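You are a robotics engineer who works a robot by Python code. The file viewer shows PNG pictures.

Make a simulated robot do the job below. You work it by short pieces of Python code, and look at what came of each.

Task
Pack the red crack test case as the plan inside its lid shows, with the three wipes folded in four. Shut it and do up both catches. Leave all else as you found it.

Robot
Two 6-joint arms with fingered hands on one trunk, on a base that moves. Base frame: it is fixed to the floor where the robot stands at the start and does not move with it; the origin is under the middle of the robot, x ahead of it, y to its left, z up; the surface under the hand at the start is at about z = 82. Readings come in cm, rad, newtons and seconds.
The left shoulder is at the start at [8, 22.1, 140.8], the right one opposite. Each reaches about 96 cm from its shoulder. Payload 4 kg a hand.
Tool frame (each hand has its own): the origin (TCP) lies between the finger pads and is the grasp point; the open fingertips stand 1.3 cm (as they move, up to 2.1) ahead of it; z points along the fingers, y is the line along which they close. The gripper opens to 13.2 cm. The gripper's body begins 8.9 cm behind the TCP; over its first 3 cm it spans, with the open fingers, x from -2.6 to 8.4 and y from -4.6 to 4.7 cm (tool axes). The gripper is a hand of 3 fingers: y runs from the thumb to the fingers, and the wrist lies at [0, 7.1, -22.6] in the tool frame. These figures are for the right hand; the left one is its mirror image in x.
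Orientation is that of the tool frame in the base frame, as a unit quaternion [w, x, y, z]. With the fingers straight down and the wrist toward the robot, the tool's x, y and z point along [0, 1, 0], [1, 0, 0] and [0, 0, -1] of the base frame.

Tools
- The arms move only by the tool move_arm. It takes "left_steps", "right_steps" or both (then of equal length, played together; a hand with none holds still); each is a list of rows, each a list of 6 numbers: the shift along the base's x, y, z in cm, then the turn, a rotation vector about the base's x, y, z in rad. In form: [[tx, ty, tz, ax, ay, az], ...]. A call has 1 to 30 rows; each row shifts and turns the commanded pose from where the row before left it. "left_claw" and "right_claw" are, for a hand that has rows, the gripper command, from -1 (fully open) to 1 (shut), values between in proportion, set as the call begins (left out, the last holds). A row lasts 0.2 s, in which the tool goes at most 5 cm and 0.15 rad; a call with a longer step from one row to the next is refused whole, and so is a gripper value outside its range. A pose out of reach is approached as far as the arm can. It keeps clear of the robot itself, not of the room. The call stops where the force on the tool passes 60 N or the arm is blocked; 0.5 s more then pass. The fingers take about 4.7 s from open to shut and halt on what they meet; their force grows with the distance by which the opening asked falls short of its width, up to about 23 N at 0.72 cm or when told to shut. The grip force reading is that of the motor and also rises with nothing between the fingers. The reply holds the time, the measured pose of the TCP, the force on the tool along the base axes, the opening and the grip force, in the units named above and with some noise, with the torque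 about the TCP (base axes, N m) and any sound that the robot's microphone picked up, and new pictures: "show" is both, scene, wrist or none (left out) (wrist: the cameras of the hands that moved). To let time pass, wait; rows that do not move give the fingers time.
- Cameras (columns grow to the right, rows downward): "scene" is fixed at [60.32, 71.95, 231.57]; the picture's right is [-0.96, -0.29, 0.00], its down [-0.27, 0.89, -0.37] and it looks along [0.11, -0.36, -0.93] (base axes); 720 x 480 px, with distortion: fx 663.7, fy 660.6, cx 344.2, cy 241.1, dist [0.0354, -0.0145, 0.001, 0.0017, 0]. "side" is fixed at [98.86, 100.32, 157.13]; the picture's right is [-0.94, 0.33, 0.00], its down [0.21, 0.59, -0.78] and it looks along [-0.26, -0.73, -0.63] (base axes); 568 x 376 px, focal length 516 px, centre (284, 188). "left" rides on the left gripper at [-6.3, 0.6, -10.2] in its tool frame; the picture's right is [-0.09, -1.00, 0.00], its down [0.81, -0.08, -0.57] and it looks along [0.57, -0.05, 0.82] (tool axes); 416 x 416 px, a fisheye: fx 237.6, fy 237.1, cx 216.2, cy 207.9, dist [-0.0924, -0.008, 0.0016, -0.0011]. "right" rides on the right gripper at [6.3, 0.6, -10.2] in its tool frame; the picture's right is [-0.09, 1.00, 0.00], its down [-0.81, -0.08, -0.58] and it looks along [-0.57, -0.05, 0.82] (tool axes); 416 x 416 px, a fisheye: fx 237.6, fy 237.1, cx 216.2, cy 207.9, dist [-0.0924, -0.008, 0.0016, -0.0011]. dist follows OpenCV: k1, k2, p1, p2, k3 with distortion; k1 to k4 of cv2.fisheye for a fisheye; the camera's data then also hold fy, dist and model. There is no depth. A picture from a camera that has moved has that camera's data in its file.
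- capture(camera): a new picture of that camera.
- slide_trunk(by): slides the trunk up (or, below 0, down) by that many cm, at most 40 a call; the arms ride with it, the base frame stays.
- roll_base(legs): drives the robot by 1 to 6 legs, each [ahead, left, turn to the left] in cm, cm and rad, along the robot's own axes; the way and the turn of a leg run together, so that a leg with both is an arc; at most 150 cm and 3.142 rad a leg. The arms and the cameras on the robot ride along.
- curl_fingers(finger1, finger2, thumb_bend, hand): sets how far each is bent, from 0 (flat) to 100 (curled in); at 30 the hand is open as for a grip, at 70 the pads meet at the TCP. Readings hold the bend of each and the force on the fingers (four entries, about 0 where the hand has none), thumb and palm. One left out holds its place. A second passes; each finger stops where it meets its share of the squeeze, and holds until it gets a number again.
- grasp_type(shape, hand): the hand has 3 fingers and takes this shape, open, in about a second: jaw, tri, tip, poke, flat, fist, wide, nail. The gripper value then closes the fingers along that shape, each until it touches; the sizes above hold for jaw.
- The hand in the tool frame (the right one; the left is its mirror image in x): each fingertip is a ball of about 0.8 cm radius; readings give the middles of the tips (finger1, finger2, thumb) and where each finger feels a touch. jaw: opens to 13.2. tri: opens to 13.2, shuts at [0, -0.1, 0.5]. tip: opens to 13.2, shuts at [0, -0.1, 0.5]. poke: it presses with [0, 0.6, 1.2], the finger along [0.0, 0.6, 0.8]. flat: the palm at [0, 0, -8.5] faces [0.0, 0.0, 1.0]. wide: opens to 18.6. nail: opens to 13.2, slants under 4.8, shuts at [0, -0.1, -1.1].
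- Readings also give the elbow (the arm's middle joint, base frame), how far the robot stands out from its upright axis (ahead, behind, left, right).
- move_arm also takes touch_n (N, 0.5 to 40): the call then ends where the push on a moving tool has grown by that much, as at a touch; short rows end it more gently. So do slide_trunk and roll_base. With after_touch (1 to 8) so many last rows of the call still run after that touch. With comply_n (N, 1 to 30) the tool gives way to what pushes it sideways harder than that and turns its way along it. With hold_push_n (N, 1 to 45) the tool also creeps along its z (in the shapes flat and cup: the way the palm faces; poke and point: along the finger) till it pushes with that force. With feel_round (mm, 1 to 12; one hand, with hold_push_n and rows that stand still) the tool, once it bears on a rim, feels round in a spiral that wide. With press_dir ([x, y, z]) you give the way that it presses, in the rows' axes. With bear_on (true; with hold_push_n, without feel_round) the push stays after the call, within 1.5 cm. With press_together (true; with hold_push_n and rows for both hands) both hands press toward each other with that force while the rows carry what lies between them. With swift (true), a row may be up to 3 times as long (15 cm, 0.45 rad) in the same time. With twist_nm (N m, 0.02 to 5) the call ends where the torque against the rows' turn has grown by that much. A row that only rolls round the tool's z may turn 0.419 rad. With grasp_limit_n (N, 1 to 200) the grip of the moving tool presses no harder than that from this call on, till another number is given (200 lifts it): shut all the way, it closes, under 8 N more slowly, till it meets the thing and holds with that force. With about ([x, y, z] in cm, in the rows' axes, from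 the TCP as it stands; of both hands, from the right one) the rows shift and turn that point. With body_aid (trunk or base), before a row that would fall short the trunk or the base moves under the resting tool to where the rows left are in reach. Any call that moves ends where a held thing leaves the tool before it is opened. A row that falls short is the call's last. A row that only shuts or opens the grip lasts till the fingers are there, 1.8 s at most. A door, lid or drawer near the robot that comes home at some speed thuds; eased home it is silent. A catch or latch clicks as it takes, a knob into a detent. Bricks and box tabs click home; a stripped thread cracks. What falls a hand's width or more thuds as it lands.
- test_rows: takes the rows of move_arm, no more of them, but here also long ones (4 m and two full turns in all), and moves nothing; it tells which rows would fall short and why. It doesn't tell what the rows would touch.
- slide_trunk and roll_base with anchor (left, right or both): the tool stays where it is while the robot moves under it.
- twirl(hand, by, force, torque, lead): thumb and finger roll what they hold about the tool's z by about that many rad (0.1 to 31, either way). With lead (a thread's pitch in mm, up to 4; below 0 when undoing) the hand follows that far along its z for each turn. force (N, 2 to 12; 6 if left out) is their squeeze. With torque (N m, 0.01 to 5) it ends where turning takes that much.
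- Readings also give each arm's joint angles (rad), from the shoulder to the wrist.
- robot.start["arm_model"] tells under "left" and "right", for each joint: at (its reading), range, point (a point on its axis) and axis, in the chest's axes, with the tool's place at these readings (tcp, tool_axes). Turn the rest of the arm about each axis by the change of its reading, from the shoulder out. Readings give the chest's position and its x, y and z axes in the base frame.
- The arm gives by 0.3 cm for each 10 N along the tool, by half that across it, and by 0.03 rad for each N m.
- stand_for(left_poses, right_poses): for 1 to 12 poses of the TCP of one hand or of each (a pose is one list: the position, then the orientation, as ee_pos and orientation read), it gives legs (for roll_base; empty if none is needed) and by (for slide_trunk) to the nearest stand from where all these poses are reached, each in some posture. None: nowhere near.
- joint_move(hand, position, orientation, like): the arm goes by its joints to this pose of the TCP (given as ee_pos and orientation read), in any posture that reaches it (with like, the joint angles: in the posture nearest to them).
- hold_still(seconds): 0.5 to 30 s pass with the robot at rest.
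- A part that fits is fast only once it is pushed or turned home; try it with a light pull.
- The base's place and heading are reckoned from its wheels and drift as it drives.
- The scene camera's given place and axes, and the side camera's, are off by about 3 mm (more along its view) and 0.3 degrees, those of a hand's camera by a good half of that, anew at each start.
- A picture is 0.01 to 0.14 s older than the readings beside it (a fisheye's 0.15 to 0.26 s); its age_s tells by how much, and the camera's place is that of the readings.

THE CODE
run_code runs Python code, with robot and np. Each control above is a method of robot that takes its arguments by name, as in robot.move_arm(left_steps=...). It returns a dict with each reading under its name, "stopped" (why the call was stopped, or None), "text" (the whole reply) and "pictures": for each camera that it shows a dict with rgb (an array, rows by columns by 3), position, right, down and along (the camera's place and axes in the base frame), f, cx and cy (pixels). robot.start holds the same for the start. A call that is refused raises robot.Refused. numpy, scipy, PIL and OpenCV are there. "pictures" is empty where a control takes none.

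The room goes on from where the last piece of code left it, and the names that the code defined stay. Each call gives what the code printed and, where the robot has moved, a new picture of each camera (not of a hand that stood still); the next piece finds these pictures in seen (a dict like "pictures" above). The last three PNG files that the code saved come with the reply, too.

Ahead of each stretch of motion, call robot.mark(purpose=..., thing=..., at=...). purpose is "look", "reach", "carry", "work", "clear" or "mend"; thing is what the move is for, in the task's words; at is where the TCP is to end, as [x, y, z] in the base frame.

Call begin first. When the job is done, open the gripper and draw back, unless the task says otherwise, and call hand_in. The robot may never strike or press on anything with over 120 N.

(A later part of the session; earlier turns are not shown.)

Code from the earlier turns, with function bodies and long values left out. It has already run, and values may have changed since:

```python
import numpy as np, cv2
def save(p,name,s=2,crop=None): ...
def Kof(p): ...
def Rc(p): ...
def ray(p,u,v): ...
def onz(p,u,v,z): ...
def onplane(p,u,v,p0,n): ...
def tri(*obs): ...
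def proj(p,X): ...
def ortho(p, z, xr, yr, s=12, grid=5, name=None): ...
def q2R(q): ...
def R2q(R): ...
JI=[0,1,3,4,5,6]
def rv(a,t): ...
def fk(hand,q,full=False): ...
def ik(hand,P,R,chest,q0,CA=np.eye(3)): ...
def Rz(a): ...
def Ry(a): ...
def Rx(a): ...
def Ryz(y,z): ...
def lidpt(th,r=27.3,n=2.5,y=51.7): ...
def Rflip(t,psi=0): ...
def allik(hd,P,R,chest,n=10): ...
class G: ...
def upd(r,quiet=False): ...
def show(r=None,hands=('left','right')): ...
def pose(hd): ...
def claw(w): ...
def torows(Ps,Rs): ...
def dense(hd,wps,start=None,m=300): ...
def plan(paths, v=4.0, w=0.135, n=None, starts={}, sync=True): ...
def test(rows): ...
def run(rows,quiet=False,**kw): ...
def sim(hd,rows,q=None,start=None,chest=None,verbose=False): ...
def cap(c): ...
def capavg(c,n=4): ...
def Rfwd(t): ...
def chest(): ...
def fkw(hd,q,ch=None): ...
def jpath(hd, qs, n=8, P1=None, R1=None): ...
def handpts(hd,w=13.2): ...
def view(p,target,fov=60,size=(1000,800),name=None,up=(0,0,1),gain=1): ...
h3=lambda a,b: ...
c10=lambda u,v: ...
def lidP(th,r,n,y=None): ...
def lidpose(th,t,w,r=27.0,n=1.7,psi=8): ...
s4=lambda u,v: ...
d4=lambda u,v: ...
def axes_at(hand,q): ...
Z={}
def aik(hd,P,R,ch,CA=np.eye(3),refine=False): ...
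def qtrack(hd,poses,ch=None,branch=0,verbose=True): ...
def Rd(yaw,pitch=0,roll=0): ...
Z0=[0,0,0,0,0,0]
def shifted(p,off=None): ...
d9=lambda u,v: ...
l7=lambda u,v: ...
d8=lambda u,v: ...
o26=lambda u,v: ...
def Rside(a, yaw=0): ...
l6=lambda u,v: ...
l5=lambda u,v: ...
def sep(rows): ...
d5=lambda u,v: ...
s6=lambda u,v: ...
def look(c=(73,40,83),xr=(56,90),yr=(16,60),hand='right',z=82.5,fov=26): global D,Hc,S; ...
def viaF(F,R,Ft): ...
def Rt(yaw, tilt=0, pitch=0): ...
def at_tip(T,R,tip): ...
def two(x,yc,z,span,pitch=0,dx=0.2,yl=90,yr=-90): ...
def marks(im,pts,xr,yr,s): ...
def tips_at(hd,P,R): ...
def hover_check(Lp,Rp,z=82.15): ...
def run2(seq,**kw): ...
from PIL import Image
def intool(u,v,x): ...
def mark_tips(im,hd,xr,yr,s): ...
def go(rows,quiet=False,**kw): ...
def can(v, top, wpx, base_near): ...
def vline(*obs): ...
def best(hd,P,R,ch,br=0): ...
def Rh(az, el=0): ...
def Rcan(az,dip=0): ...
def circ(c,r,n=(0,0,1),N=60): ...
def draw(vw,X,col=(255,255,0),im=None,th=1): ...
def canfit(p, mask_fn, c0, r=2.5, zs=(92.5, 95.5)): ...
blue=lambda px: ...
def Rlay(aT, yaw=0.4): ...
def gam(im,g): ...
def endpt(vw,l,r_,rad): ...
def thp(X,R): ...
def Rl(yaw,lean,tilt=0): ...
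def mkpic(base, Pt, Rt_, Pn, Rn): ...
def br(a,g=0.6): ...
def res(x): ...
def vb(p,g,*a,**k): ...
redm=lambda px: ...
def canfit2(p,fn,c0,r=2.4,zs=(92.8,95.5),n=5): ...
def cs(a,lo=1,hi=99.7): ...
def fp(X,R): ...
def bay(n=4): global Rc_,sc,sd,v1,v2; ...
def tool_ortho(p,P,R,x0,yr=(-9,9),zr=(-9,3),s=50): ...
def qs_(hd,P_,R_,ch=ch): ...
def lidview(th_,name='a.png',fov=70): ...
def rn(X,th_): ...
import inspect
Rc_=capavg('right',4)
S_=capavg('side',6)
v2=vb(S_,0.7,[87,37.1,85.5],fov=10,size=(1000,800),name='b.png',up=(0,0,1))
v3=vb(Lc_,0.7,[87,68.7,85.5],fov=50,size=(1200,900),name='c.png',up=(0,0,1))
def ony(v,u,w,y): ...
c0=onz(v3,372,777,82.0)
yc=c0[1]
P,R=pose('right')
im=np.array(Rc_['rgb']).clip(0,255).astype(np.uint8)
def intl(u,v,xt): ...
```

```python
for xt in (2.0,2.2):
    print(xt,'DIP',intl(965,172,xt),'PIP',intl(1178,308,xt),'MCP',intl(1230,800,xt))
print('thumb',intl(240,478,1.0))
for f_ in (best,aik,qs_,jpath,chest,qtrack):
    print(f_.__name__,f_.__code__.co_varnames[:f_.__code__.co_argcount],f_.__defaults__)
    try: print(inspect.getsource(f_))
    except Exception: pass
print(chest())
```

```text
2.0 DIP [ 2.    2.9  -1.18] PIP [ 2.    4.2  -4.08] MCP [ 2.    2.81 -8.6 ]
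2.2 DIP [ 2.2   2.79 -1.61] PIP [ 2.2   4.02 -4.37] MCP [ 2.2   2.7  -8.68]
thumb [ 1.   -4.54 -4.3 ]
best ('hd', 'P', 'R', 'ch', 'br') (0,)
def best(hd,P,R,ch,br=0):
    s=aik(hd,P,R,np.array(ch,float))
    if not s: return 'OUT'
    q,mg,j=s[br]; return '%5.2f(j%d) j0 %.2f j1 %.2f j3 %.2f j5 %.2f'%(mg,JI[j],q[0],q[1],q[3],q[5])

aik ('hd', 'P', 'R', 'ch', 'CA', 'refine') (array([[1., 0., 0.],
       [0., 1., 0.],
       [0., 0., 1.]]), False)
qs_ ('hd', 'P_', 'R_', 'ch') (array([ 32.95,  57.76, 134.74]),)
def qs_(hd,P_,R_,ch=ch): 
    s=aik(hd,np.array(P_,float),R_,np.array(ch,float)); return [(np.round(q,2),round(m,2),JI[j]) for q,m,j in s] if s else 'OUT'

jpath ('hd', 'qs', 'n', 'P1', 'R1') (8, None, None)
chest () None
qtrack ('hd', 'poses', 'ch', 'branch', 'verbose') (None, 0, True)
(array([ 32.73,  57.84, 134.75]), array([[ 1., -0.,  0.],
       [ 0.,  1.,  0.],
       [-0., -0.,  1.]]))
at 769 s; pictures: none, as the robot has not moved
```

```python
ch_=chest()[0]
def Rcat(t,yaw,psi=0): return rv(np.array([0,0,1.]),np.radians(yaw))@Rflip(t,psi)
print(np.round(Rcat(35,-8),2), np.round(Rflip(35,8),2))
for yc_ in (68.7,37.1):
  for t_ in (30,35,42):
    for yaw in (0,-4,-8,-12):
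        Rr=Rcat(t_,yaw); out=[]
        for b in ((81.5,yc_,83.2),(84.7,yc_,83.0),(87.9,yc_,88.6)):
            p=np.array(b)-Rr@np.array([0,4.7,.9])
            s=aik('right',p,Rr,ch_)
            out.append('OUT' if not s else '%.2f j%d [%.1f %.2f %.1f]'%(s[0][1],JI[s[0][2]],s[0][0][3],s[0][0][4],s[0][0][5]))
        print(yc_,t_,yaw,out)
print([ (j['range']) for j in robot.start['arm_model']['right']['joints']] if isinstance(robot.start['arm_model']['right'],dict) and 'joints' in robot.start['arm_model']['right'] else '')
```

```text
[[-0.14 -0.57  0.81]
 [-0.99  0.08 -0.11]
 [ 0.   -0.82 -0.57]] [[-0.11 -0.57  0.81]
 [-0.99 -0.   -0.14]
 [ 0.08 -0.82 -0.57]]
68.7 30 0 ['0.84 j0 [1.5 -1.78 -1.0]', '0.91 j0 [1.5 -1.80 -1.0]', '0.97 j0 [1.6 -1.70 -0.9]']
68.7 30 -4 ['0.82 j0 [1.5 -1.77 -1.1]', '0.89 j0 [1.4 -1.79 -1.1]', '0.95 j0 [1.5 -1.70 -1.0]']
68.7 30 -8 ['0.79 j5 [1.4 -1.77 -1.2]', '0.85 j5 [1.4 -1.78 -1.2]', '0.93 j0 [1.5 -1.71 -1.1]']
68.7 30 -12 ['0.71 j5 [1.4 -1.76 -1.3]', '0.77 j5 [1.3 -1.77 -1.2]', '0.85 j5 [1.4 -1.72 -1.2]']
68.7 35 0 ['0.86 j0 [1.6 -1.65 -1.0]', '0.92 j0 [1.5 -1.66 -0.9]', '0.95 j3 [1.6 -1.54 -0.9]']
68.7 35 -4 ['0.84 j0 [1.5 -1.65 -1.1]', '0.91 j0 [1.5 -1.66 -1.0]', '0.96 j0 [1.6 -1.56 -1.0]']
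68.7 35 -8 ['0.83 j0 [1.5 -1.65 -1.2]', '0.89 j5 [1.4 -1.66 -1.1]', '0.95 j0 [1.5 -1.58 -1.1]']
68.7 35 -12 ['0.74 j5 [1.5 -1.66 -1.3]', '0.80 j5 [1.4 -1.66 -1.2]', '0.87 j5 [1.5 -1.60 -1.1]']
68.7 42 0 ['0.89 j0 [1.6 -1.46 -1.0]', '0.95 j0 [1.6 -1.46 -0.9]', '0.92 j3 [1.6 -1.33 -0.9]']
68.7 42 -4 ['0.87 j0 [1.6 -1.48 -1.1]', '0.94 j0 [1.5 -1.48 -1.0]', '0.95 j3 [1.6 -1.37 -1.0]']
68.7 42 -8 ['0.85 j5 [1.6 -1.49 -1.2]', '0.92 j5 [1.5 -1.49 -1.1]', '0.95 j5 [1.6 -1.40 -1.1]']
68.7 42 -12 ['0.77 j5 [1.5 -1.50 -1.2]', '0.83 j5 [1.4 -1.51 -1.2]', '0.88 j5 [1.5 -1.43 -1.1]']
37.1 30 0 ['-0.02 j4 [2.0 -2.88 -0.3]', '-0.03 j4 [1.9 -2.89 -0.2]', '0.48 j4 [2.0 -2.38 -0.1]']
37.1 30 -4 ['0.41 j4 [2.0 -2.45 -0.3]', '0.41 j4 [1.9 -2.46 -0.3]', '0.56 j3 [2.0 -1.88 -0.2]']
37.1 30 -8 ['0.62 j3 [1.9 -2.20 -0.4]', '0.66 j4 [1.9 -2.20 -0.4]', '0.57 j3 [2.0 -1.76 -0.3]']
37.1 30 -12 ['0.63 j3 [1.9 -2.05 -0.6]', '0.69 j3 [1.9 -2.05 -0.5]', '0.58 j3 [2.0 -1.72 -0.4]']
37.1 35 0 ['0.25 j4 [2.0 -2.61 -0.1]', '0.29 j4 [1.9 -2.57 -0.1]', '0.37 j6 [2.0 -0.52 -0.1]']
37.1 35 -4 ['0.57 j3 [2.0 -2.08 -0.2]', '0.63 j3 [1.9 -2.03 -0.2]', '0.53 j3 [2.0 -1.09 -0.2]']
37.1 35 -8 ['0.57 j3 [2.0 -1.89 -0.4]', '0.64 j3 [1.9 -1.85 -0.3]', '0.54 j3 [2.0 -1.28 -0.3]']
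37.1 35 -12 ['0.58 j3 [2.0 -1.79 -0.5]', '0.65 j3 [1.9 -1.77 -0.4]', '0.55 j3 [2.0 -1.37 -0.4]']
37.1 42 0 ['0.48 j6 [2.1 -0.62 -0.1]', '0.33 j6 [2.0 -0.47 -0.1]', '0.02 j6 [2.1 -0.17 -0.3]']
37.1 42 -4 ['0.52 j3 [2.0 -1.13 -0.2]', '0.59 j3 [2.0 -1.01 -0.2]', '0.36 j6 [2.1 -0.52 -0.3]']
37.1 42 -8 ['0.52 j3 [2.0 -1.29 -0.3]', '0.59 j3 [2.0 -1.21 -0.3]', '0.50 j3 [2.1 -0.78 -0.4]']
37.1 42 -12 ['0.53 j3 [2.0 -1.36 -0.5]', '0.60 j3 [2.0 -1.31 -0.4]', '0.52 j3 [2.1 -0.95 -0.5]']
at 769 s; pictures: none, as the robot has not moved
```

```python
P,R=pose('right')
Rk=Rcat(33,0); bl=np.array([0,4.9,.9])
pre=np.array([82.3,68.7,83.35])-Rk@bl
way=[(P+np.array([-2.0,0.4,0.15]),R),(np.array([84.5,58.5,88.6]),Rcat(34.3,-4)),(np.array([83.9,65.5,88.2]),Rcat(33.3,-1)),(pre,Rk)]
rows=plan({'right':way},v=2.0)
print(pre); print(np.round(np.array(rows[list(rows)[0]]),2))
robot.mark(purpose='reach',thing='left catch of the red crack test case',at=[float(x) for x in pre])
r=go(rows,right_claw=claw(8.0))
Rc_=capavg('right',3); P,R=pose('right')
print(G.last['right_fingertips'],G.last['right_bend'])
print([np.round(P+R@np.array(t),2) for t in G.last['right_fingertips']])
def catchP(th,rho,eta,y,H=(88.9,85.15)):
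    a=np.radians(th); return np.array([H[0]-rho*np.cos(a)+eta*np.sin(a),y,H[1]+rho*np.sin(a)+eta*np.cos(a)])
def catchview(th,yc,name='a.png',fov=60,H=(88.9,85.15)):
    v=vb(Rc_,0.7,catchP(th,3.5,0,yc),fov=fov,size=(1300,1000),up=(0,0,1)); im=v['rgb'].copy()
    for y_ in (yc-1.9,yc+1.9):
        draw(v,[catchP(th,a,b,y_,H) for a,b in ((0,.15),(4.45,.15),(4.45,.8),(4.85,.8),(4.85,-1.4),(4.45,-1.4),(4.45,-.15),(0,-.15))],(255,255,0),im)
    Image.fromarray(im).save(name); return v
v4=catchview(0,68.7)
```

```text
[84.21 68.7  87.95]
[[-1.01  0.09  0.09  0.    0.    0.  ]
 [-1.18  0.46  0.06  0.01 -0.    0.  ]
 [-0.62  1.22 -0.03  0.02 -0.    0.01]
 [-0.43  1.77 -0.06  0.02 -0.    0.01]
 [-0.28  1.76 -0.07  0.02 -0.    0.01]
 [-0.21  1.55 -0.07  0.   -0.    0.01]
 [-0.18  1.57 -0.08 -0.   -0.    0.01]
 [-0.14  1.58 -0.09 -0.   -0.    0.01]
 [-0.08  1.58 -0.1  -0.   -0.    0.01]
 [ 0.01  1.57 -0.11 -0.   -0.    0.01]
 [ 0.16  1.57 -0.12 -0.   -0.    0.01]
 [ 0.13  0.86 -0.07 -0.   -0.    0.  ]]
TEST 12 rows: every row is in reach
right fingertips at the last pose, as now bent (base frame): [[83.8, 67.6, 86.3], [83.8, 70.0, 86.3], [85.3, 68.8, 88.8]]
t 771.9 stopped None base [32.88, 57.61, 0.006] chest [32.81, 57.9, 134.74]
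  left [77.01, 89.04, 89.08] y [-0.23  0.97 -0.07] z [ 0.27 -0.   -0.96] F [1.0, 1.0, -1.7] w 2.32 gf 0.0 ff [0.0, 0.1, 0.1, 0.0, 0.0, 0.0] q [ 0.51 -0.08  0.    2.15  0.87 -1.91  1.58]
  right [84.22, 68.75, 87.78] y [-0.55 -0.   -0.84] z [ 0.84 -0.   -0.55] F [-0.9, 0.2, 0.3] w 7.8 gf 0.0 ff [0.1, 0.1, 0.1, 0.0, 0.1, 0.1] q [-1.01  0.02  0.    1.57 -1.7  -1.02 -1.52]
[[1.16, 4.86, 0.5], [-1.21, 4.72, 0.51], [0.01, -4.81, 0.33]] [46.0, 46.0, 47.0]
[array([81.98, 67.58, 83.44]), array([82.07, 69.95, 83.54]), array([87.12, 68.75, 91.63])]
at 772 s; pictures: scene, right, side, a.png
```

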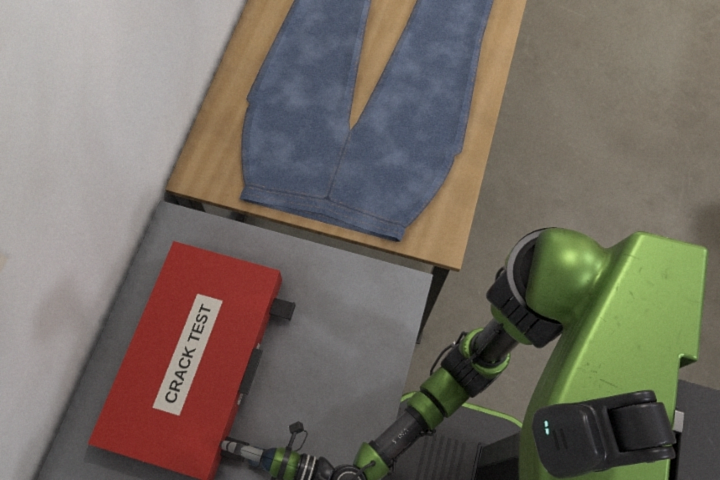

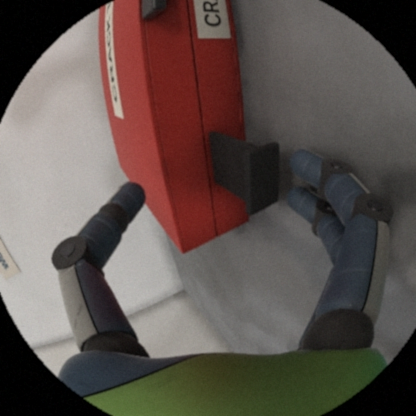

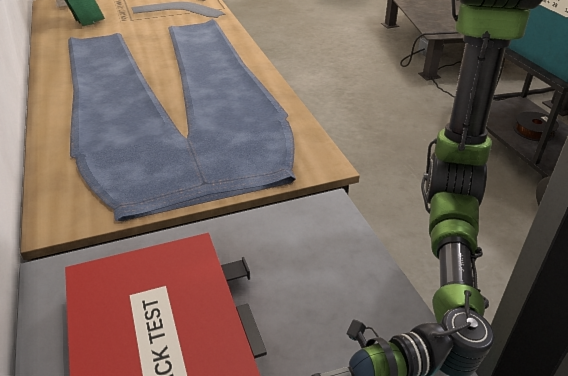

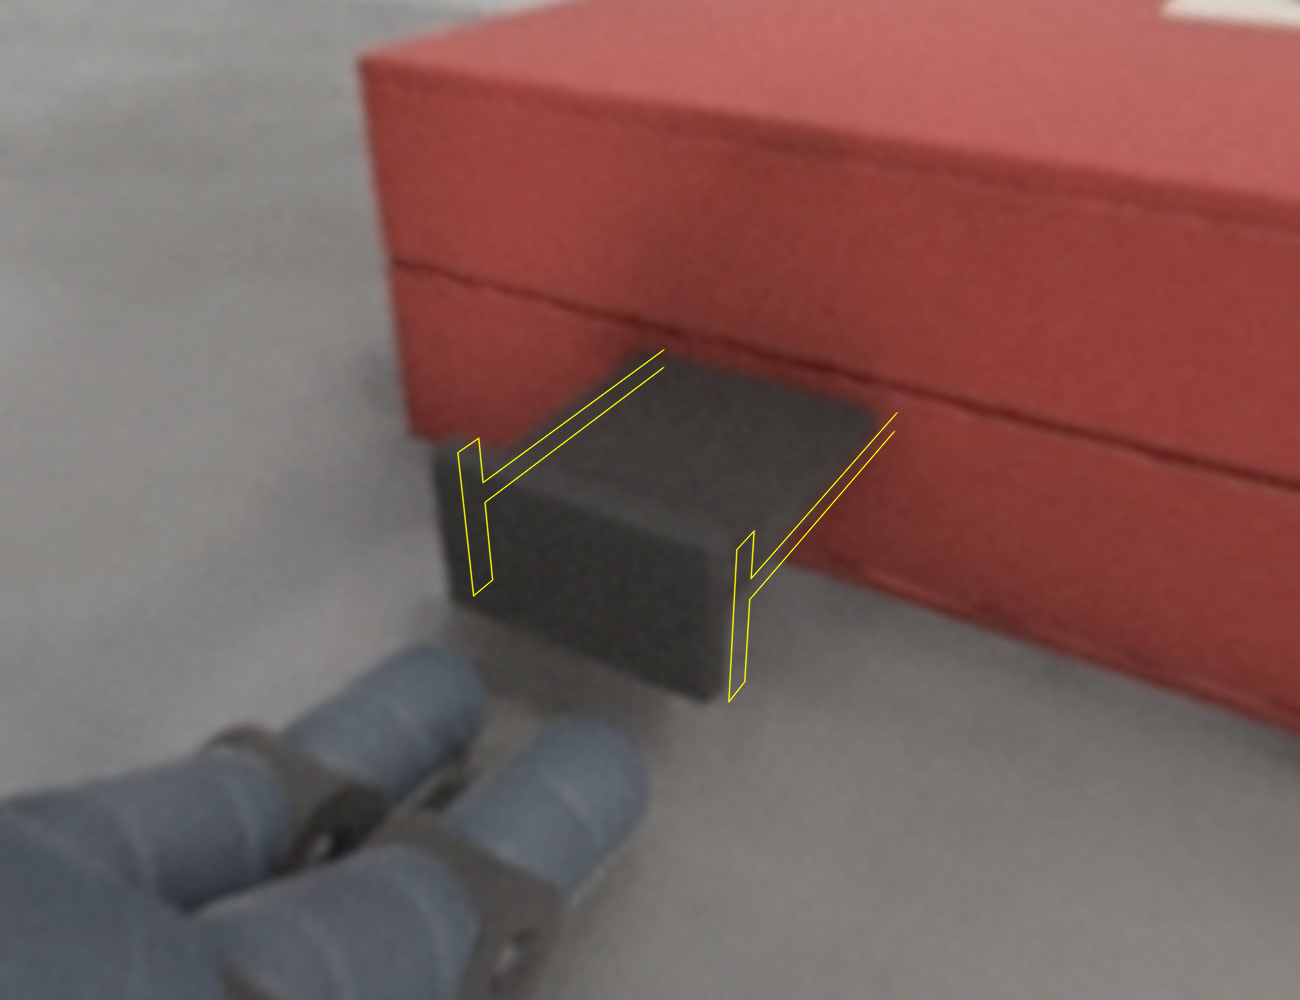

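```python
P,R=pose('right')
bl=np.array([0,4.8,.5]); yc_=68.85
def catchway(yc_,Rk,bl,pts): return [(np.array([x,yc_,z])-Rk@bl,Rk) for x,z in pts]
pts=[(83.2,83.15),(84.1,83.12),(84.5,83.5),(84.5,84.4),(84.75,85.5),(85.4,86.65),(86.2,87.55),(87.05,88.15),(88.15,88.45)]
way=catchway(yc_,Rk,bl,pts)
rows=plan({'right':way},v=0.6)
print(np.round(np.array(rows[list(rows)[0]])[:,:3],2).tolist())
robot.mark(purpose='work',thing='left catch of the red crack test case',at=[float(x) for x in way[-1][0]])
r=go(rows,touch_n=12)
print([k for k in r if k not in G.last or k in ('sound','heard')]); print([l for l in r['text'].split('\n') if not l.startswith(('left','right','chest','robot','stands','trunk'))])
Rc_=capavg('right',3); P,R=pose('right')
print([np.round(P+R@np.array(t),2) for t in G.last['right_fingertips']])
v4=catchview(90,68.9)
```

```text
[[0.3, 0.04, -0.12], [0.56, 0.05, -0.17], [0.58, 0.01, -0.05], [0.58, 0.0, -0.02], [0.44, 0.0, 0.36], [0.0, 0.0, 0.57], [0.02, 0.0, 0.6], [0.14, 0.0, 0.58], [0.2, 0.0, 0.54], [0.29, 0.0, 0.52], [0.33, 0.0, 0.48], [0.38, 0.0, 0.45], [0.42, 0.0, 0.4], [0.47, 0.0, 0.37], [0.51, 0.0, 0.25], [0.56, 0.0, 0.17], [0.33, 0.0, 0.05]]
TEST 17 rows: every row is in reach
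right fingertips at the last pose, as now bent (base frame): [[88.2, 67.7, 88.4], [88.2, 70.1, 88.5], [93.4, 68.9, 96.6]]
t 776.4 stopped None base [32.87, 57.61, 0.006] chest [32.68, 57.88, 134.75]
  left [76.97, 89.03, 89.09] y [-0.23  0.97 -0.07] z [ 0.27 -0.   -0.96] F [1.2, 1.4, -1.8] w 2.32 gf 0.1 ff [0.1, 0.0, 0.1, 0.0, 0.0, 0.1] q [ 0.5  -0.08  0.    2.15  0.87 -1.91  1.58]
  right [90.03, 68.85, 92.7] y [-0.56 -0.   -0.83] z [ 0.83 -0.   -0.56] F [-7.5, -0.7, 0.9] w 8.04 gf 0.1 ff [3.8, 3.9, 0.0, 0.0, 0.0, 0.1] q [-0.89  0.12  0.    1.61 -1.59 -0.88 -1.68]
  > right_touch: [[1.08, 4.79, 1.0], [-1.18, 4.87, 1.03], -]
  > heard: click
['heard']
['clock: 776.4', 'heard: click']
[array([87.71, 67.62, 88.23]), array([87.64, 70.12, 88.17]), array([92.97, 68.85, 96.52])]
at 776 s; pictures: scene, right, side, a.png
```

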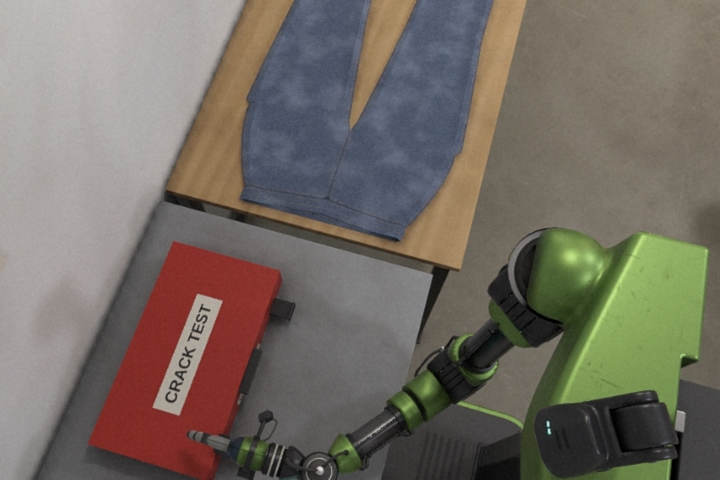

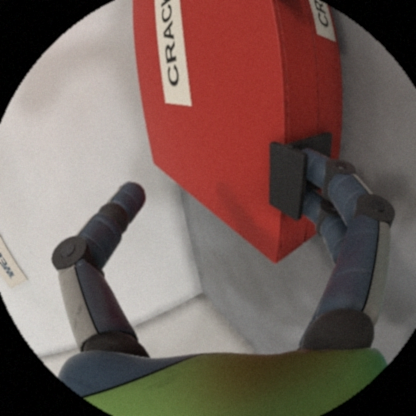

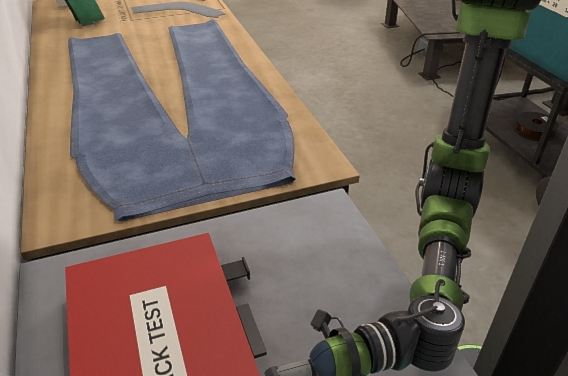

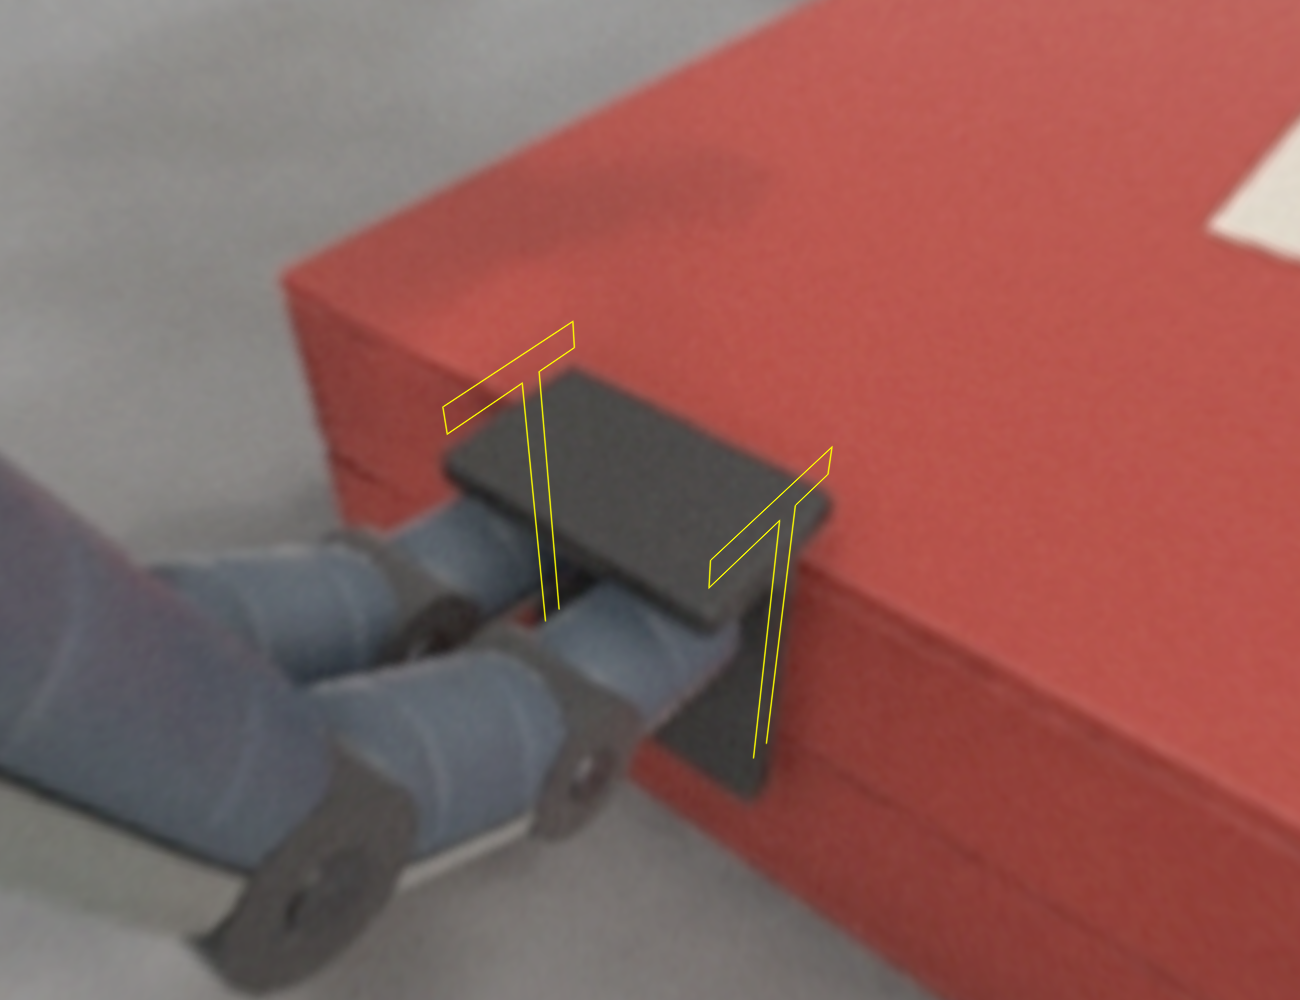

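```python
P,R=pose('right')
Rk2=Rcat(33,-8)
def bp(b,Rr): return (np.array(b,float)-Rr@bl,Rr)
way=[bp((85.8,68.6,87.9),Rk),bp((83.8,65.0,87.0),Rcat(33,-1)),bp((82.6,55,85.6),Rcat(33,-4)),bp((82.1,44,84.2),Rcat(33,-7)),bp((82.1,37.2,83.55),Rk2)]
rows=plan({'right':way},v=3.5)
print(np.round(np.array(rows[list(rows)[0]]),2))
robot.mark(purpose='reach',thing='right catch of the red crack test case',at=[float(x) for x in way[-1][0]])
r=go(rows)
Rc_=capavg('right',3); P,R=pose('right')
print([np.round(P+R@np.array(t),2) for t in G.last['right_fingertips']])
v4=catchview(0,37.2)
C_=capavg('scene',4); vb(C_,0.7,[88,52,87],fov=20,size=(1200,900),name='b.png',up=(1,0,0))
```

```text
[[-1.75 -0.18 -0.41  0.   -0.01 -0.  ]
 [-1.81 -2.15 -0.7   0.   -0.   -0.01]
 [-0.78 -3.06 -0.55 -0.    0.   -0.01]
 [-0.44 -3.06 -0.44 -0.   -0.   -0.02]
 [-0.3  -3.15 -0.39  0.   -0.   -0.02]
 [-0.22 -3.12 -0.4  -0.    0.   -0.02]
 [-0.2  -3.1  -0.41  0.   -0.   -0.01]
 [-0.16 -3.1  -0.4  -0.    0.   -0.01]
 [-0.09 -3.11 -0.37 -0.    0.   -0.01]
 [-0.01 -3.11 -0.33  0.   -0.   -0.01]
 [-0.   -3.11 -0.29 -0.   -0.   -0.01]
 [-0.   -1.71 -0.15  0.   -0.   -0.  ]]
TEST 12 rows: every row is in reach
right fingertips at the last pose, as now bent (base frame): [[82.2, 36.0, 83.4], [82.5, 38.4, 83.3], [87.5, 36.5, 91.8]]
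t 780.2 stopped None base [32.88, 57.61, 0.006] chest [32.75, 57.81, 134.74]
  left [77.02, 88.98, 89.1] y [-0.23  0.97 -0.07] z [ 0.27 -0.   -0.96] F [0.9, 0.6, -1.9] w 2.32 gf 0.2 ff [0.0, 0.0, 0.0, 0.1, 0.1, 0.0] q [ 0.5  -0.08  0.    2.15  0.87 -1.91  1.58]
  right [84.6, 36.92, 87.91] y [-0.53  0.08 -0.84] z [ 0.83 -0.12 -0.54] F [0.4, 0.4, -0.1] w 7.94 gf 0.3 ff [0.0, 0.1, 0.0, 0.0, 0.0, 0.1] q [-0.2  -0.44  0.    1.97 -2.02 -0.38 -1.13]
[array([82.34, 36.05, 83.56]), array([82.72, 38.43, 83.52]), array([87.45, 36.48, 91.78])]
at 780 s; pictures: scene, right, side, a.png, b.png
```

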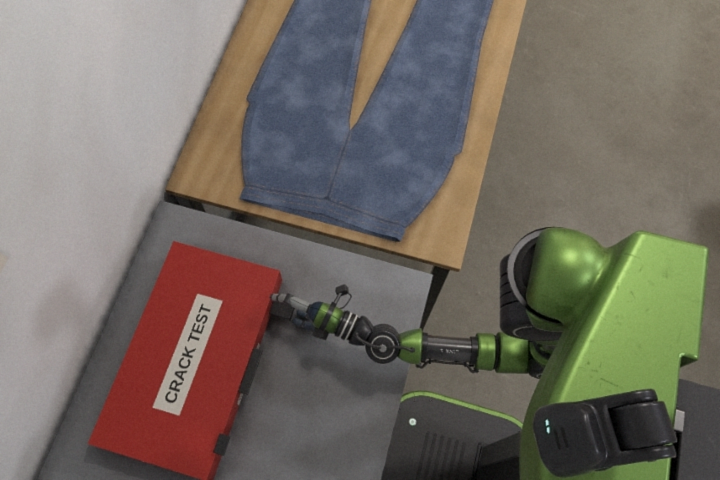

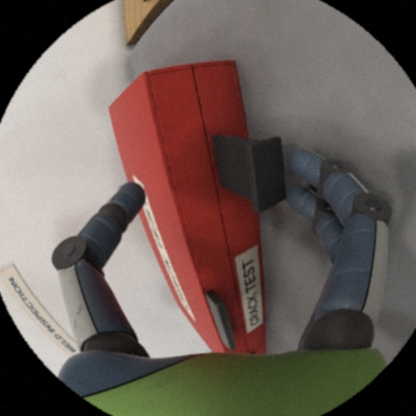

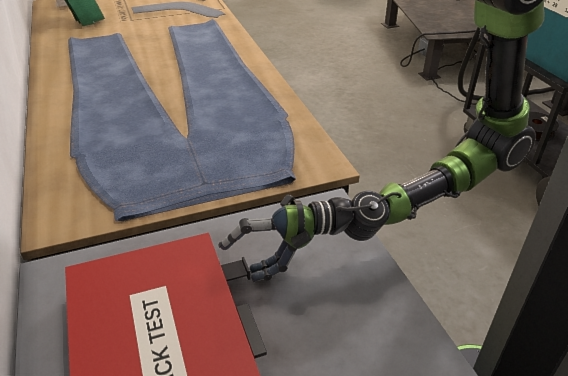

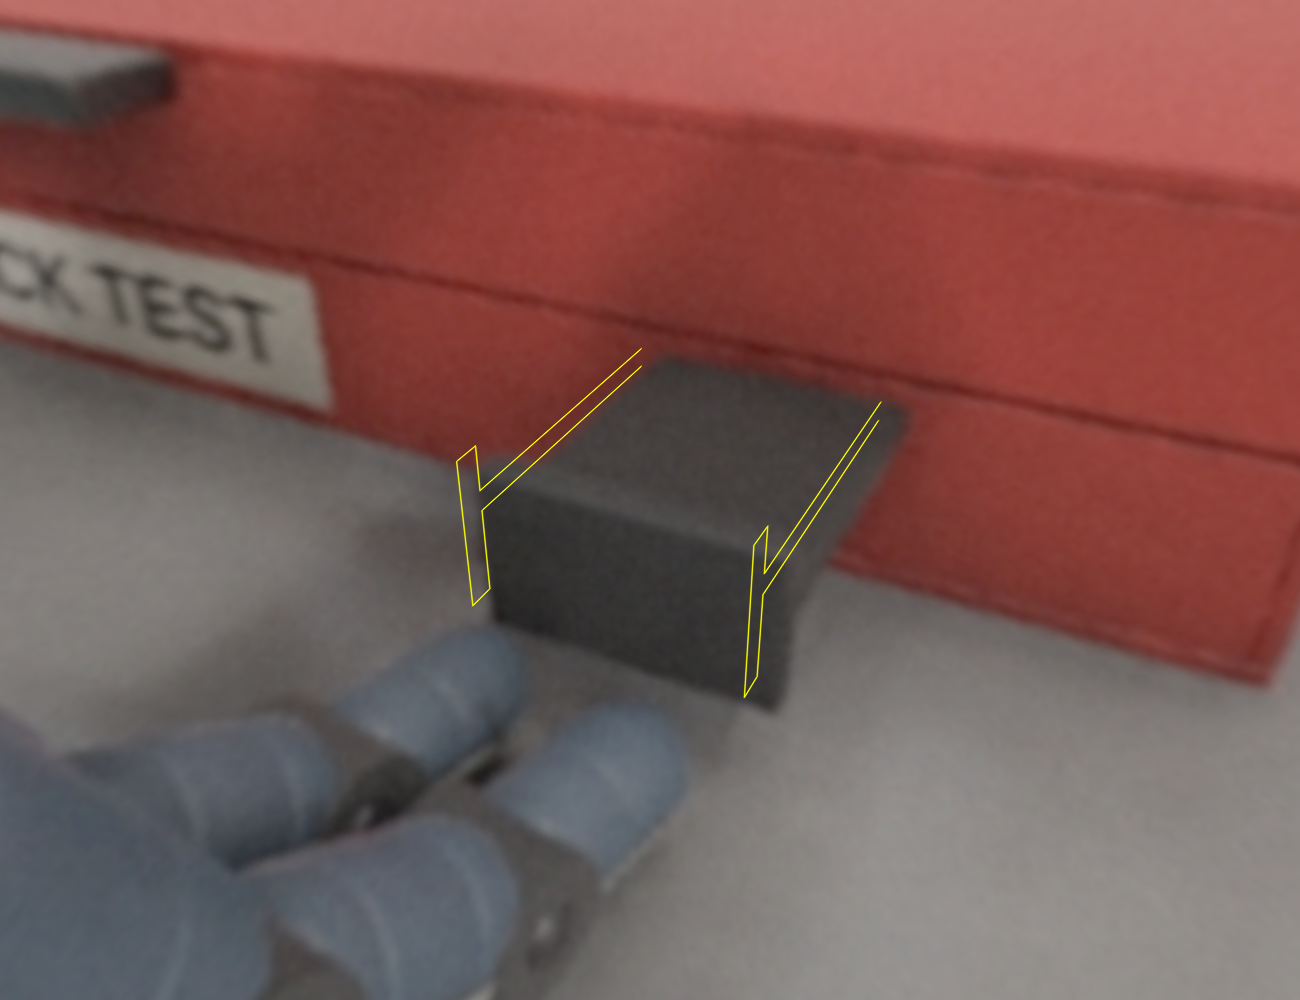

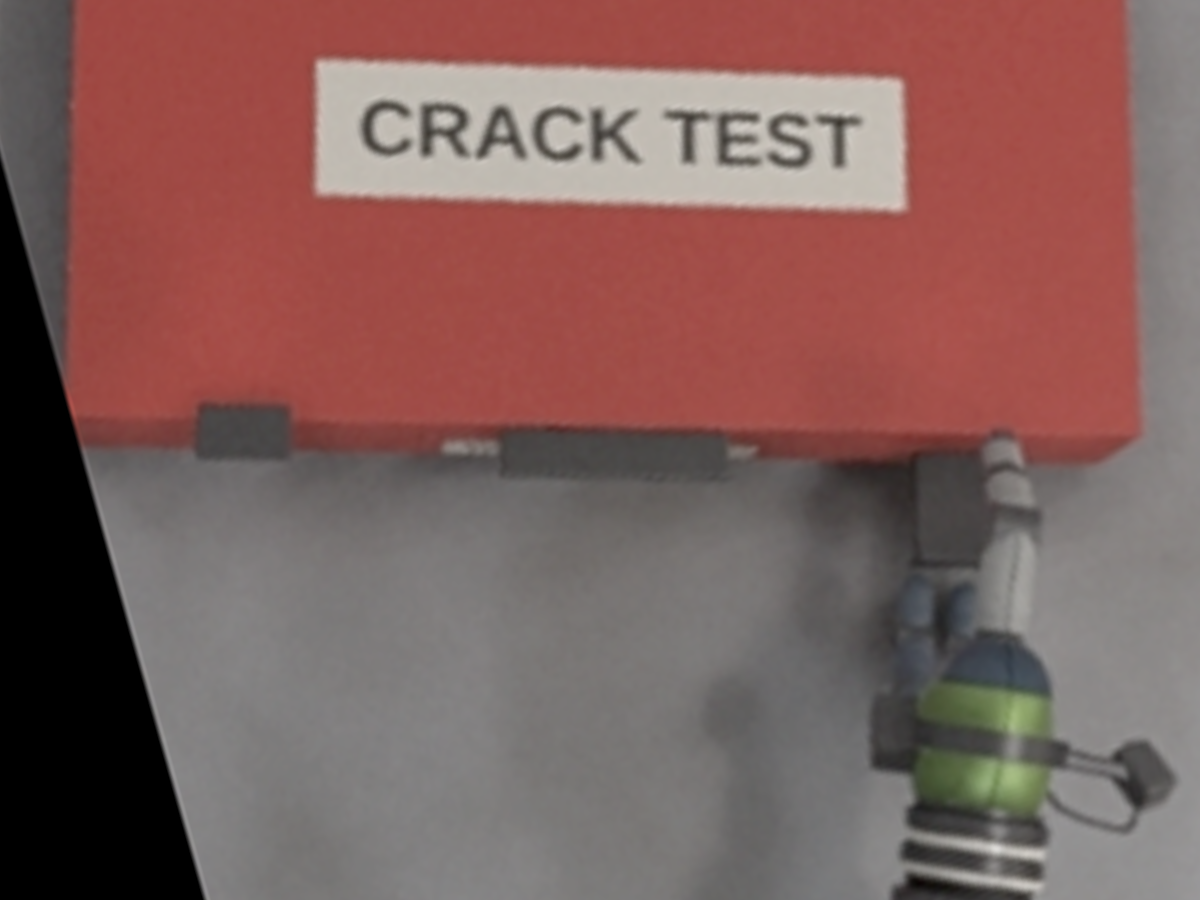

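```python
P,R=pose('right')
ft=np.array(G.last['right_fingertips']); print(ft)
bl2=(ft[0]+ft[1])/2; print(bl2)
bl2=np.array([0,(bl2[1]+4.8)/2,(bl2[2]+.5)/2])
pts=[(83.3,83.15),(84.1,83.1),(84.5,83.5),(84.5,84.4),(84.75,85.5),(85.4,86.65),(86.2,87.5),(87.05,88.1),(88.15,88.35)]
way=catchway(36.8,Rk2,bl2,pts)
rows=plan({'right':way},v=0.6)
print(np.round(np.array(rows[list(rows)[0]])[:,:3],2).tolist())
robot.mark(purpose='work',thing='right catch of the red crack test case',at=[float(x) for x in way[-1][0]])
r=go(rows,touch_n=12)
print(r.get('heard'))
Rc_=capavg('right',3); P,R=pose('right')
print([np.round(P+R@np.array(t),2) for t in G.last['right_fingertips']])
v4=catchview(90,36.8)
```

```text
[[ 1.21  4.8   0.57]
 [-1.2   4.82  0.63]
 [ 0.01 -4.81  0.33]]
[0.01 4.81 0.6 ]
[[0.23, -0.19, -0.18], [0.47, -0.22, -0.22], [0.55, -0.01, -0.06], [0.54, 0.0, 0.04], [0.24, 0.0, 0.49], [0.0, 0.0, 0.58], [0.04, 0.0, 0.56], [0.15, 0.0, 0.55], [0.2, 0.0, 0.52], [0.29, 0.0, 0.49], [0.33, 0.0, 0.46], [0.38, 0.0, 0.42], [0.42, 0.0, 0.38], [0.46, 0.0, 0.36], [0.5, 0.0, 0.22], [0.55, 0.0, 0.14], [0.32, 0.0, 0.03]]
TEST 17 rows: every row is in reach
right fingertips at the last pose, as now bent (base frame): [[88.0, 35.6, 88.3], [88.4, 37.9, 88.3], [93.2, 36.1, 96.6]]
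t 784.6 stopped None base [32.87, 57.61, 0.006] chest [32.62, 57.82, 134.75]
  left [76.93, 88.98, 89.13] y [-0.23  0.97 -0.07] z [ 0.27 -0.   -0.96] F [1.2, 1.1, -1.6] w 2.32 gf 0.1 ff [0.0, 0.0, 0.0, 0.0, 0.0, 0.0] q [ 0.5  -0.08  0.    2.15  0.87 -1.91  1.58]
  right [89.93, 36.49, 92.6] y [-0.54  0.07 -0.84] z [ 0.83 -0.12 -0.54] F [-8.0, -1.2, 2.5] w 8.06 gf 0.0 ff [0.7, 7.0, 0.1, 0.0, 0.0, 0.0] q [-0.14 -0.3   0.    2.01 -1.51 -0.28 -1.68]
  > right_touch: [[1.16, 4.57, 1.21], [-1.51, 5.27, 1.29], -]
  > heard: click
click
[array([87.65, 35.57, 88.27]), array([87.73, 38.  , 87.95]), array([92.8 , 36.1 , 96.45])]
at 785 s; pictures: scene, right, side, a.png
```

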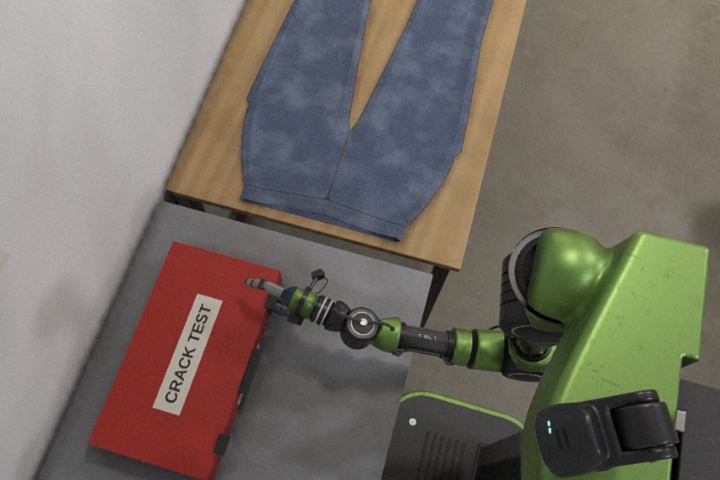

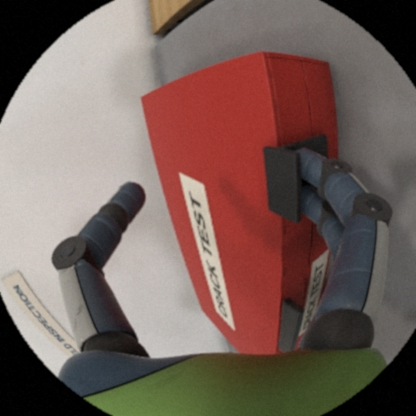

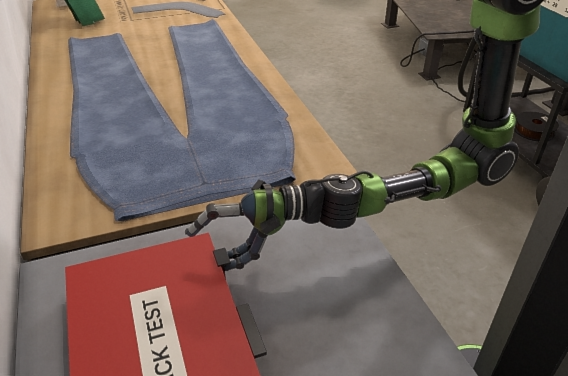

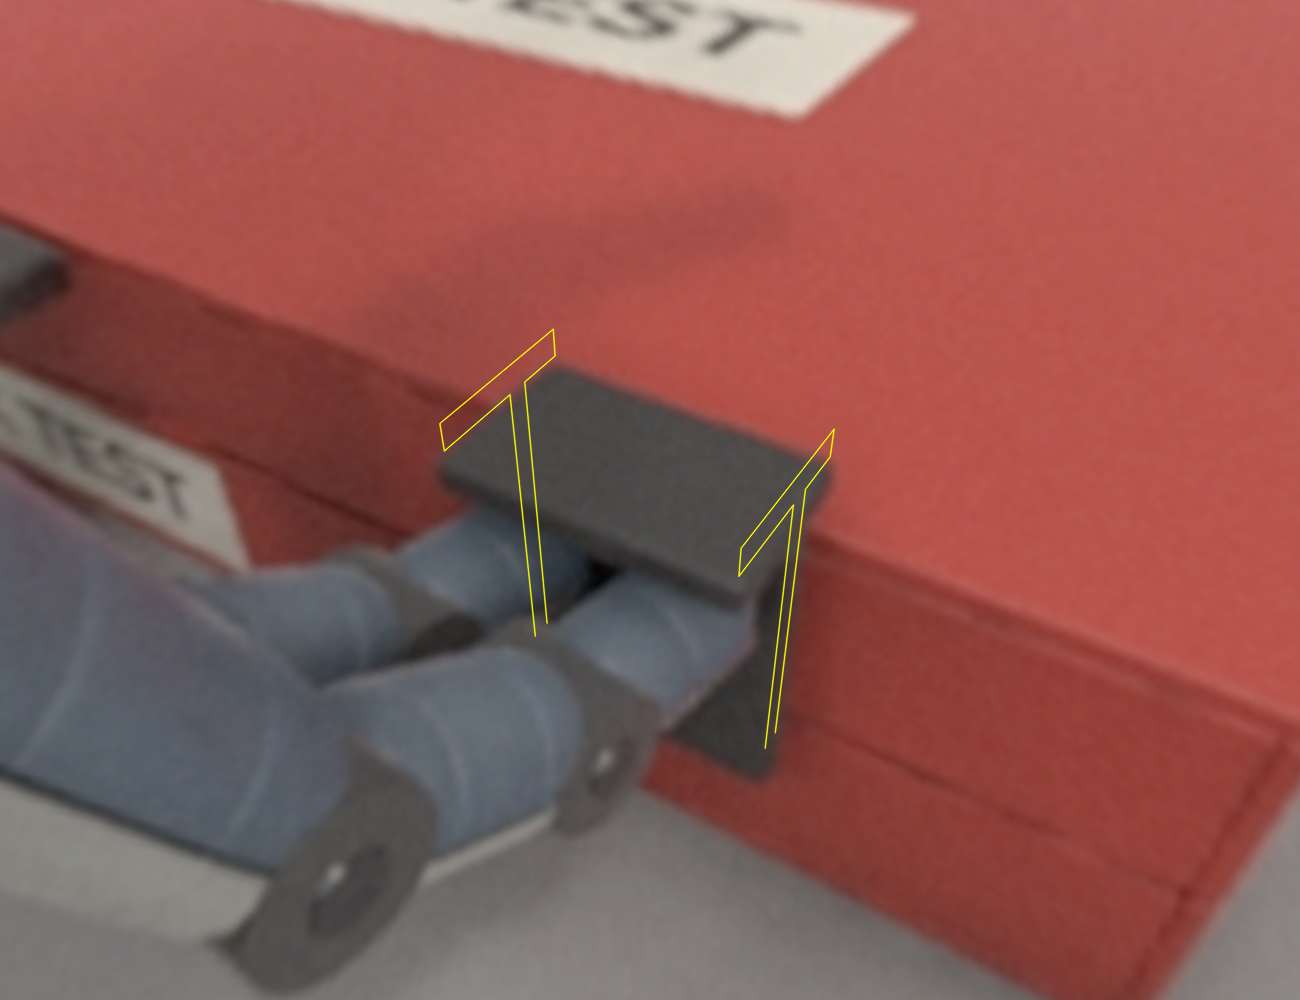

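```python
P,R=pose('right'); PL,RL=pose('left')
wayR=[(P+np.array([-3.2,0,-0.15]),R),(P+np.array([-8,-0.5,1.2]),Rcat(31,-12)),(P+np.array([-13,-1.0,4.5]),Rcat(28,-16))]
wayL=[(PL+np.array([-1,0,4.5]),RL),(PL+np.array([-3,0,9]),RL)]
for p_,R_ in wayR: print(best('right',p_,R_,chest()[0]))
for p_,R_ in wayL: print(best('left',p_,R_,chest()[0]))
rows=plan({'right':wayR,'left':wayL},v=2.5)
for k in rows: print(k,np.round(np.array(rows[k]),2).tolist())
t=test(rows)
Image.fromarray(cap('left')['rgb']).resize((832,832)).save('a.png')
```

```text
0.51(j3) j0 -0.16 j1 -0.37 j3 2.06 j5 -0.30
 0.41(j3) j0 -0.26 j1 -0.50 j3 2.16 j5 -0.47
 0.28(j3) j0 -0.41 j1 -0.62 j3 2.28 j5 -0.69
 0.00(j5) j0 0.52 j1 -0.03 j3 2.25 j5 -2.00
-0.11(j5) j0 0.55 j1 0.01 j3 2.37 j5 -2.11
right [[-1.29, 0.0, -0.12, 0.0, 0.0, 0.0], [-2.31, -0.01, -0.02, -0.0, -0.0, -0.01], [-2.28, -0.22, 0.51, -0.0, -0.02, -0.03], [-2.17, -0.28, 0.85, -0.0, -0.02, -0.03], [-2.03, -0.21, 1.04, -0.0, -0.02, -0.03], [-1.92, -0.19, 1.37, -0.0, -0.02, -0.03], [-1.0, -0.1, 0.87, -0.0, -0.01, -0.01]]
left [[-0.13, 0.0, 0.86, 0.0, 0.0, 0.0], [-0.31, 0.0, 1.54, 0.0, 0.0, 0.0], [-0.39, 0.0, 1.51, 0.0, 0.0, 0.0], [-0.46, 0.0, 1.47, 0.0, 0.0, 0.0], [-0.59, 0.0, 1.44, 0.0, 0.0, 0.0], [-0.7, 0.0, 1.41, 0.0, 0.0, 0.0], [-0.42, 0.0, 0.76, 0.0, 0.0, 0.0]]
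TEST 7 rows: left hand would fall short: row 4, 5, 6, 7 (row 4: joint 5 at its end (1 is at the shoulder); short by 0.6 cm and 0.0 rad; the last pose is in reach with the trunk moved by 5.0 cm; with body_aid the robot looks for a place from which the rows are in reach)
left fingertips at the last pose, as now bent (base frame): [[74.8, 91.3, 97.8], [72.6, 90.7, 97.2], [74.6, 87.0, 97.9]]
right fingertips at the last pose, as now bent (base frame): [[75.3, 34.8, 92.6], [75.7, 37.2, 92.3], [79.8, 34.7, 101.3]]
at 785 s; pictures: scene, side, a.png
```

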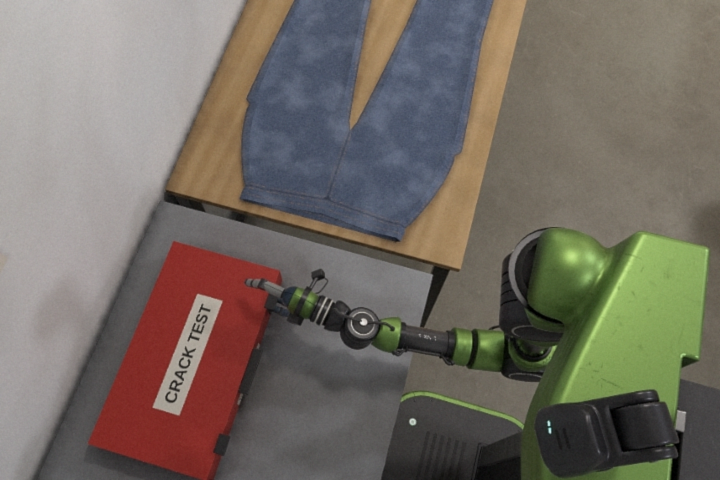

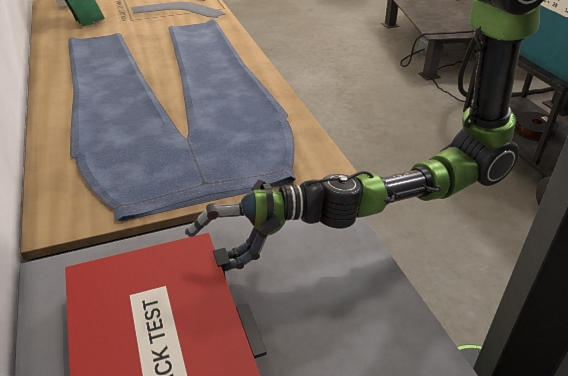

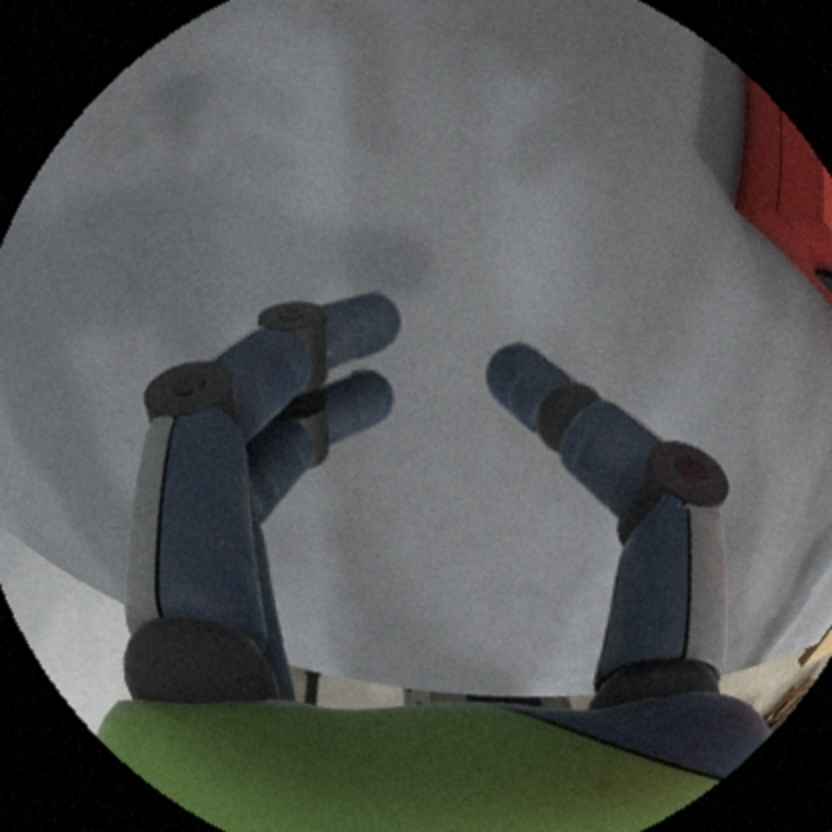

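```python
rows=plan({'right':wayR},v=2.5)
robot.mark(purpose='clear',thing='red crack test case',at=[float(x) for x in wayR[-1][0]])
r=go(rows)
print(r.get('heard'))
Rc_=capavg('right',4); S_=capavg('side',4); C_=capavg('scene',4)
vb(Rc_,0.7,[88.6,48,86.5],fov=100,size=(1400,900),name='a.png',up=(0,0,1))
vb(C_,0.7,[92,52,87],fov=24,size=(1200,900),name='b.png',up=(1,0,0))
s0=robot.start['pictures']
both=np.vstack([np.hstack([s0['scene']['rgb'],np.array(C_['rgb']).clip(0,255).astype(np.uint8)]),
 np.hstack([np.array(Image.fromarray(s0['side']['rgb']).resize((720,477))),np.array(Image.fromarray(np.array(S_['rgb']).clip(0,255).astype(np.uint8)).resize((720,477)))])])
Image.fromarray(both).save('c.png')
```

```text
TEST 7 rows: every row is in reach
right fingertips at the last pose, as now bent (base frame): [[75.3, 34.8, 92.6], [75.7, 37.2, 92.3], [79.8, 34.7, 101.3]]
t 786.5 stopped None base [32.88, 57.61, 0.006] chest [32.72, 57.79, 134.74]
  left [76.99, 88.97, 89.12] y [-0.23  0.97 -0.07] z [ 0.27 -0.   -0.96] F [1.3, 1.0, -1.7] w 2.32 gf 0.0 ff [0.1, 0.0, 0.1, 0.1, 0.1, 0.0] q [ 0.5  -0.08  0.    2.15  0.87 -1.91  1.58]
  right [77.3, 35.42, 97.19] y [-0.45  0.13 -0.89] z [ 0.85 -0.24 -0.46] F [-0.6, 0.0, 0.5] w 7.91 gf 0.0 ff [0.0, 0.0, 0.0, 0.1, 0.1, 0.0] q [-0.4  -0.63  0.    2.29 -1.81 -0.69 -1.44]
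None
at 787 s; pictures: scene, right, side, a.png, b.png, c.png
```

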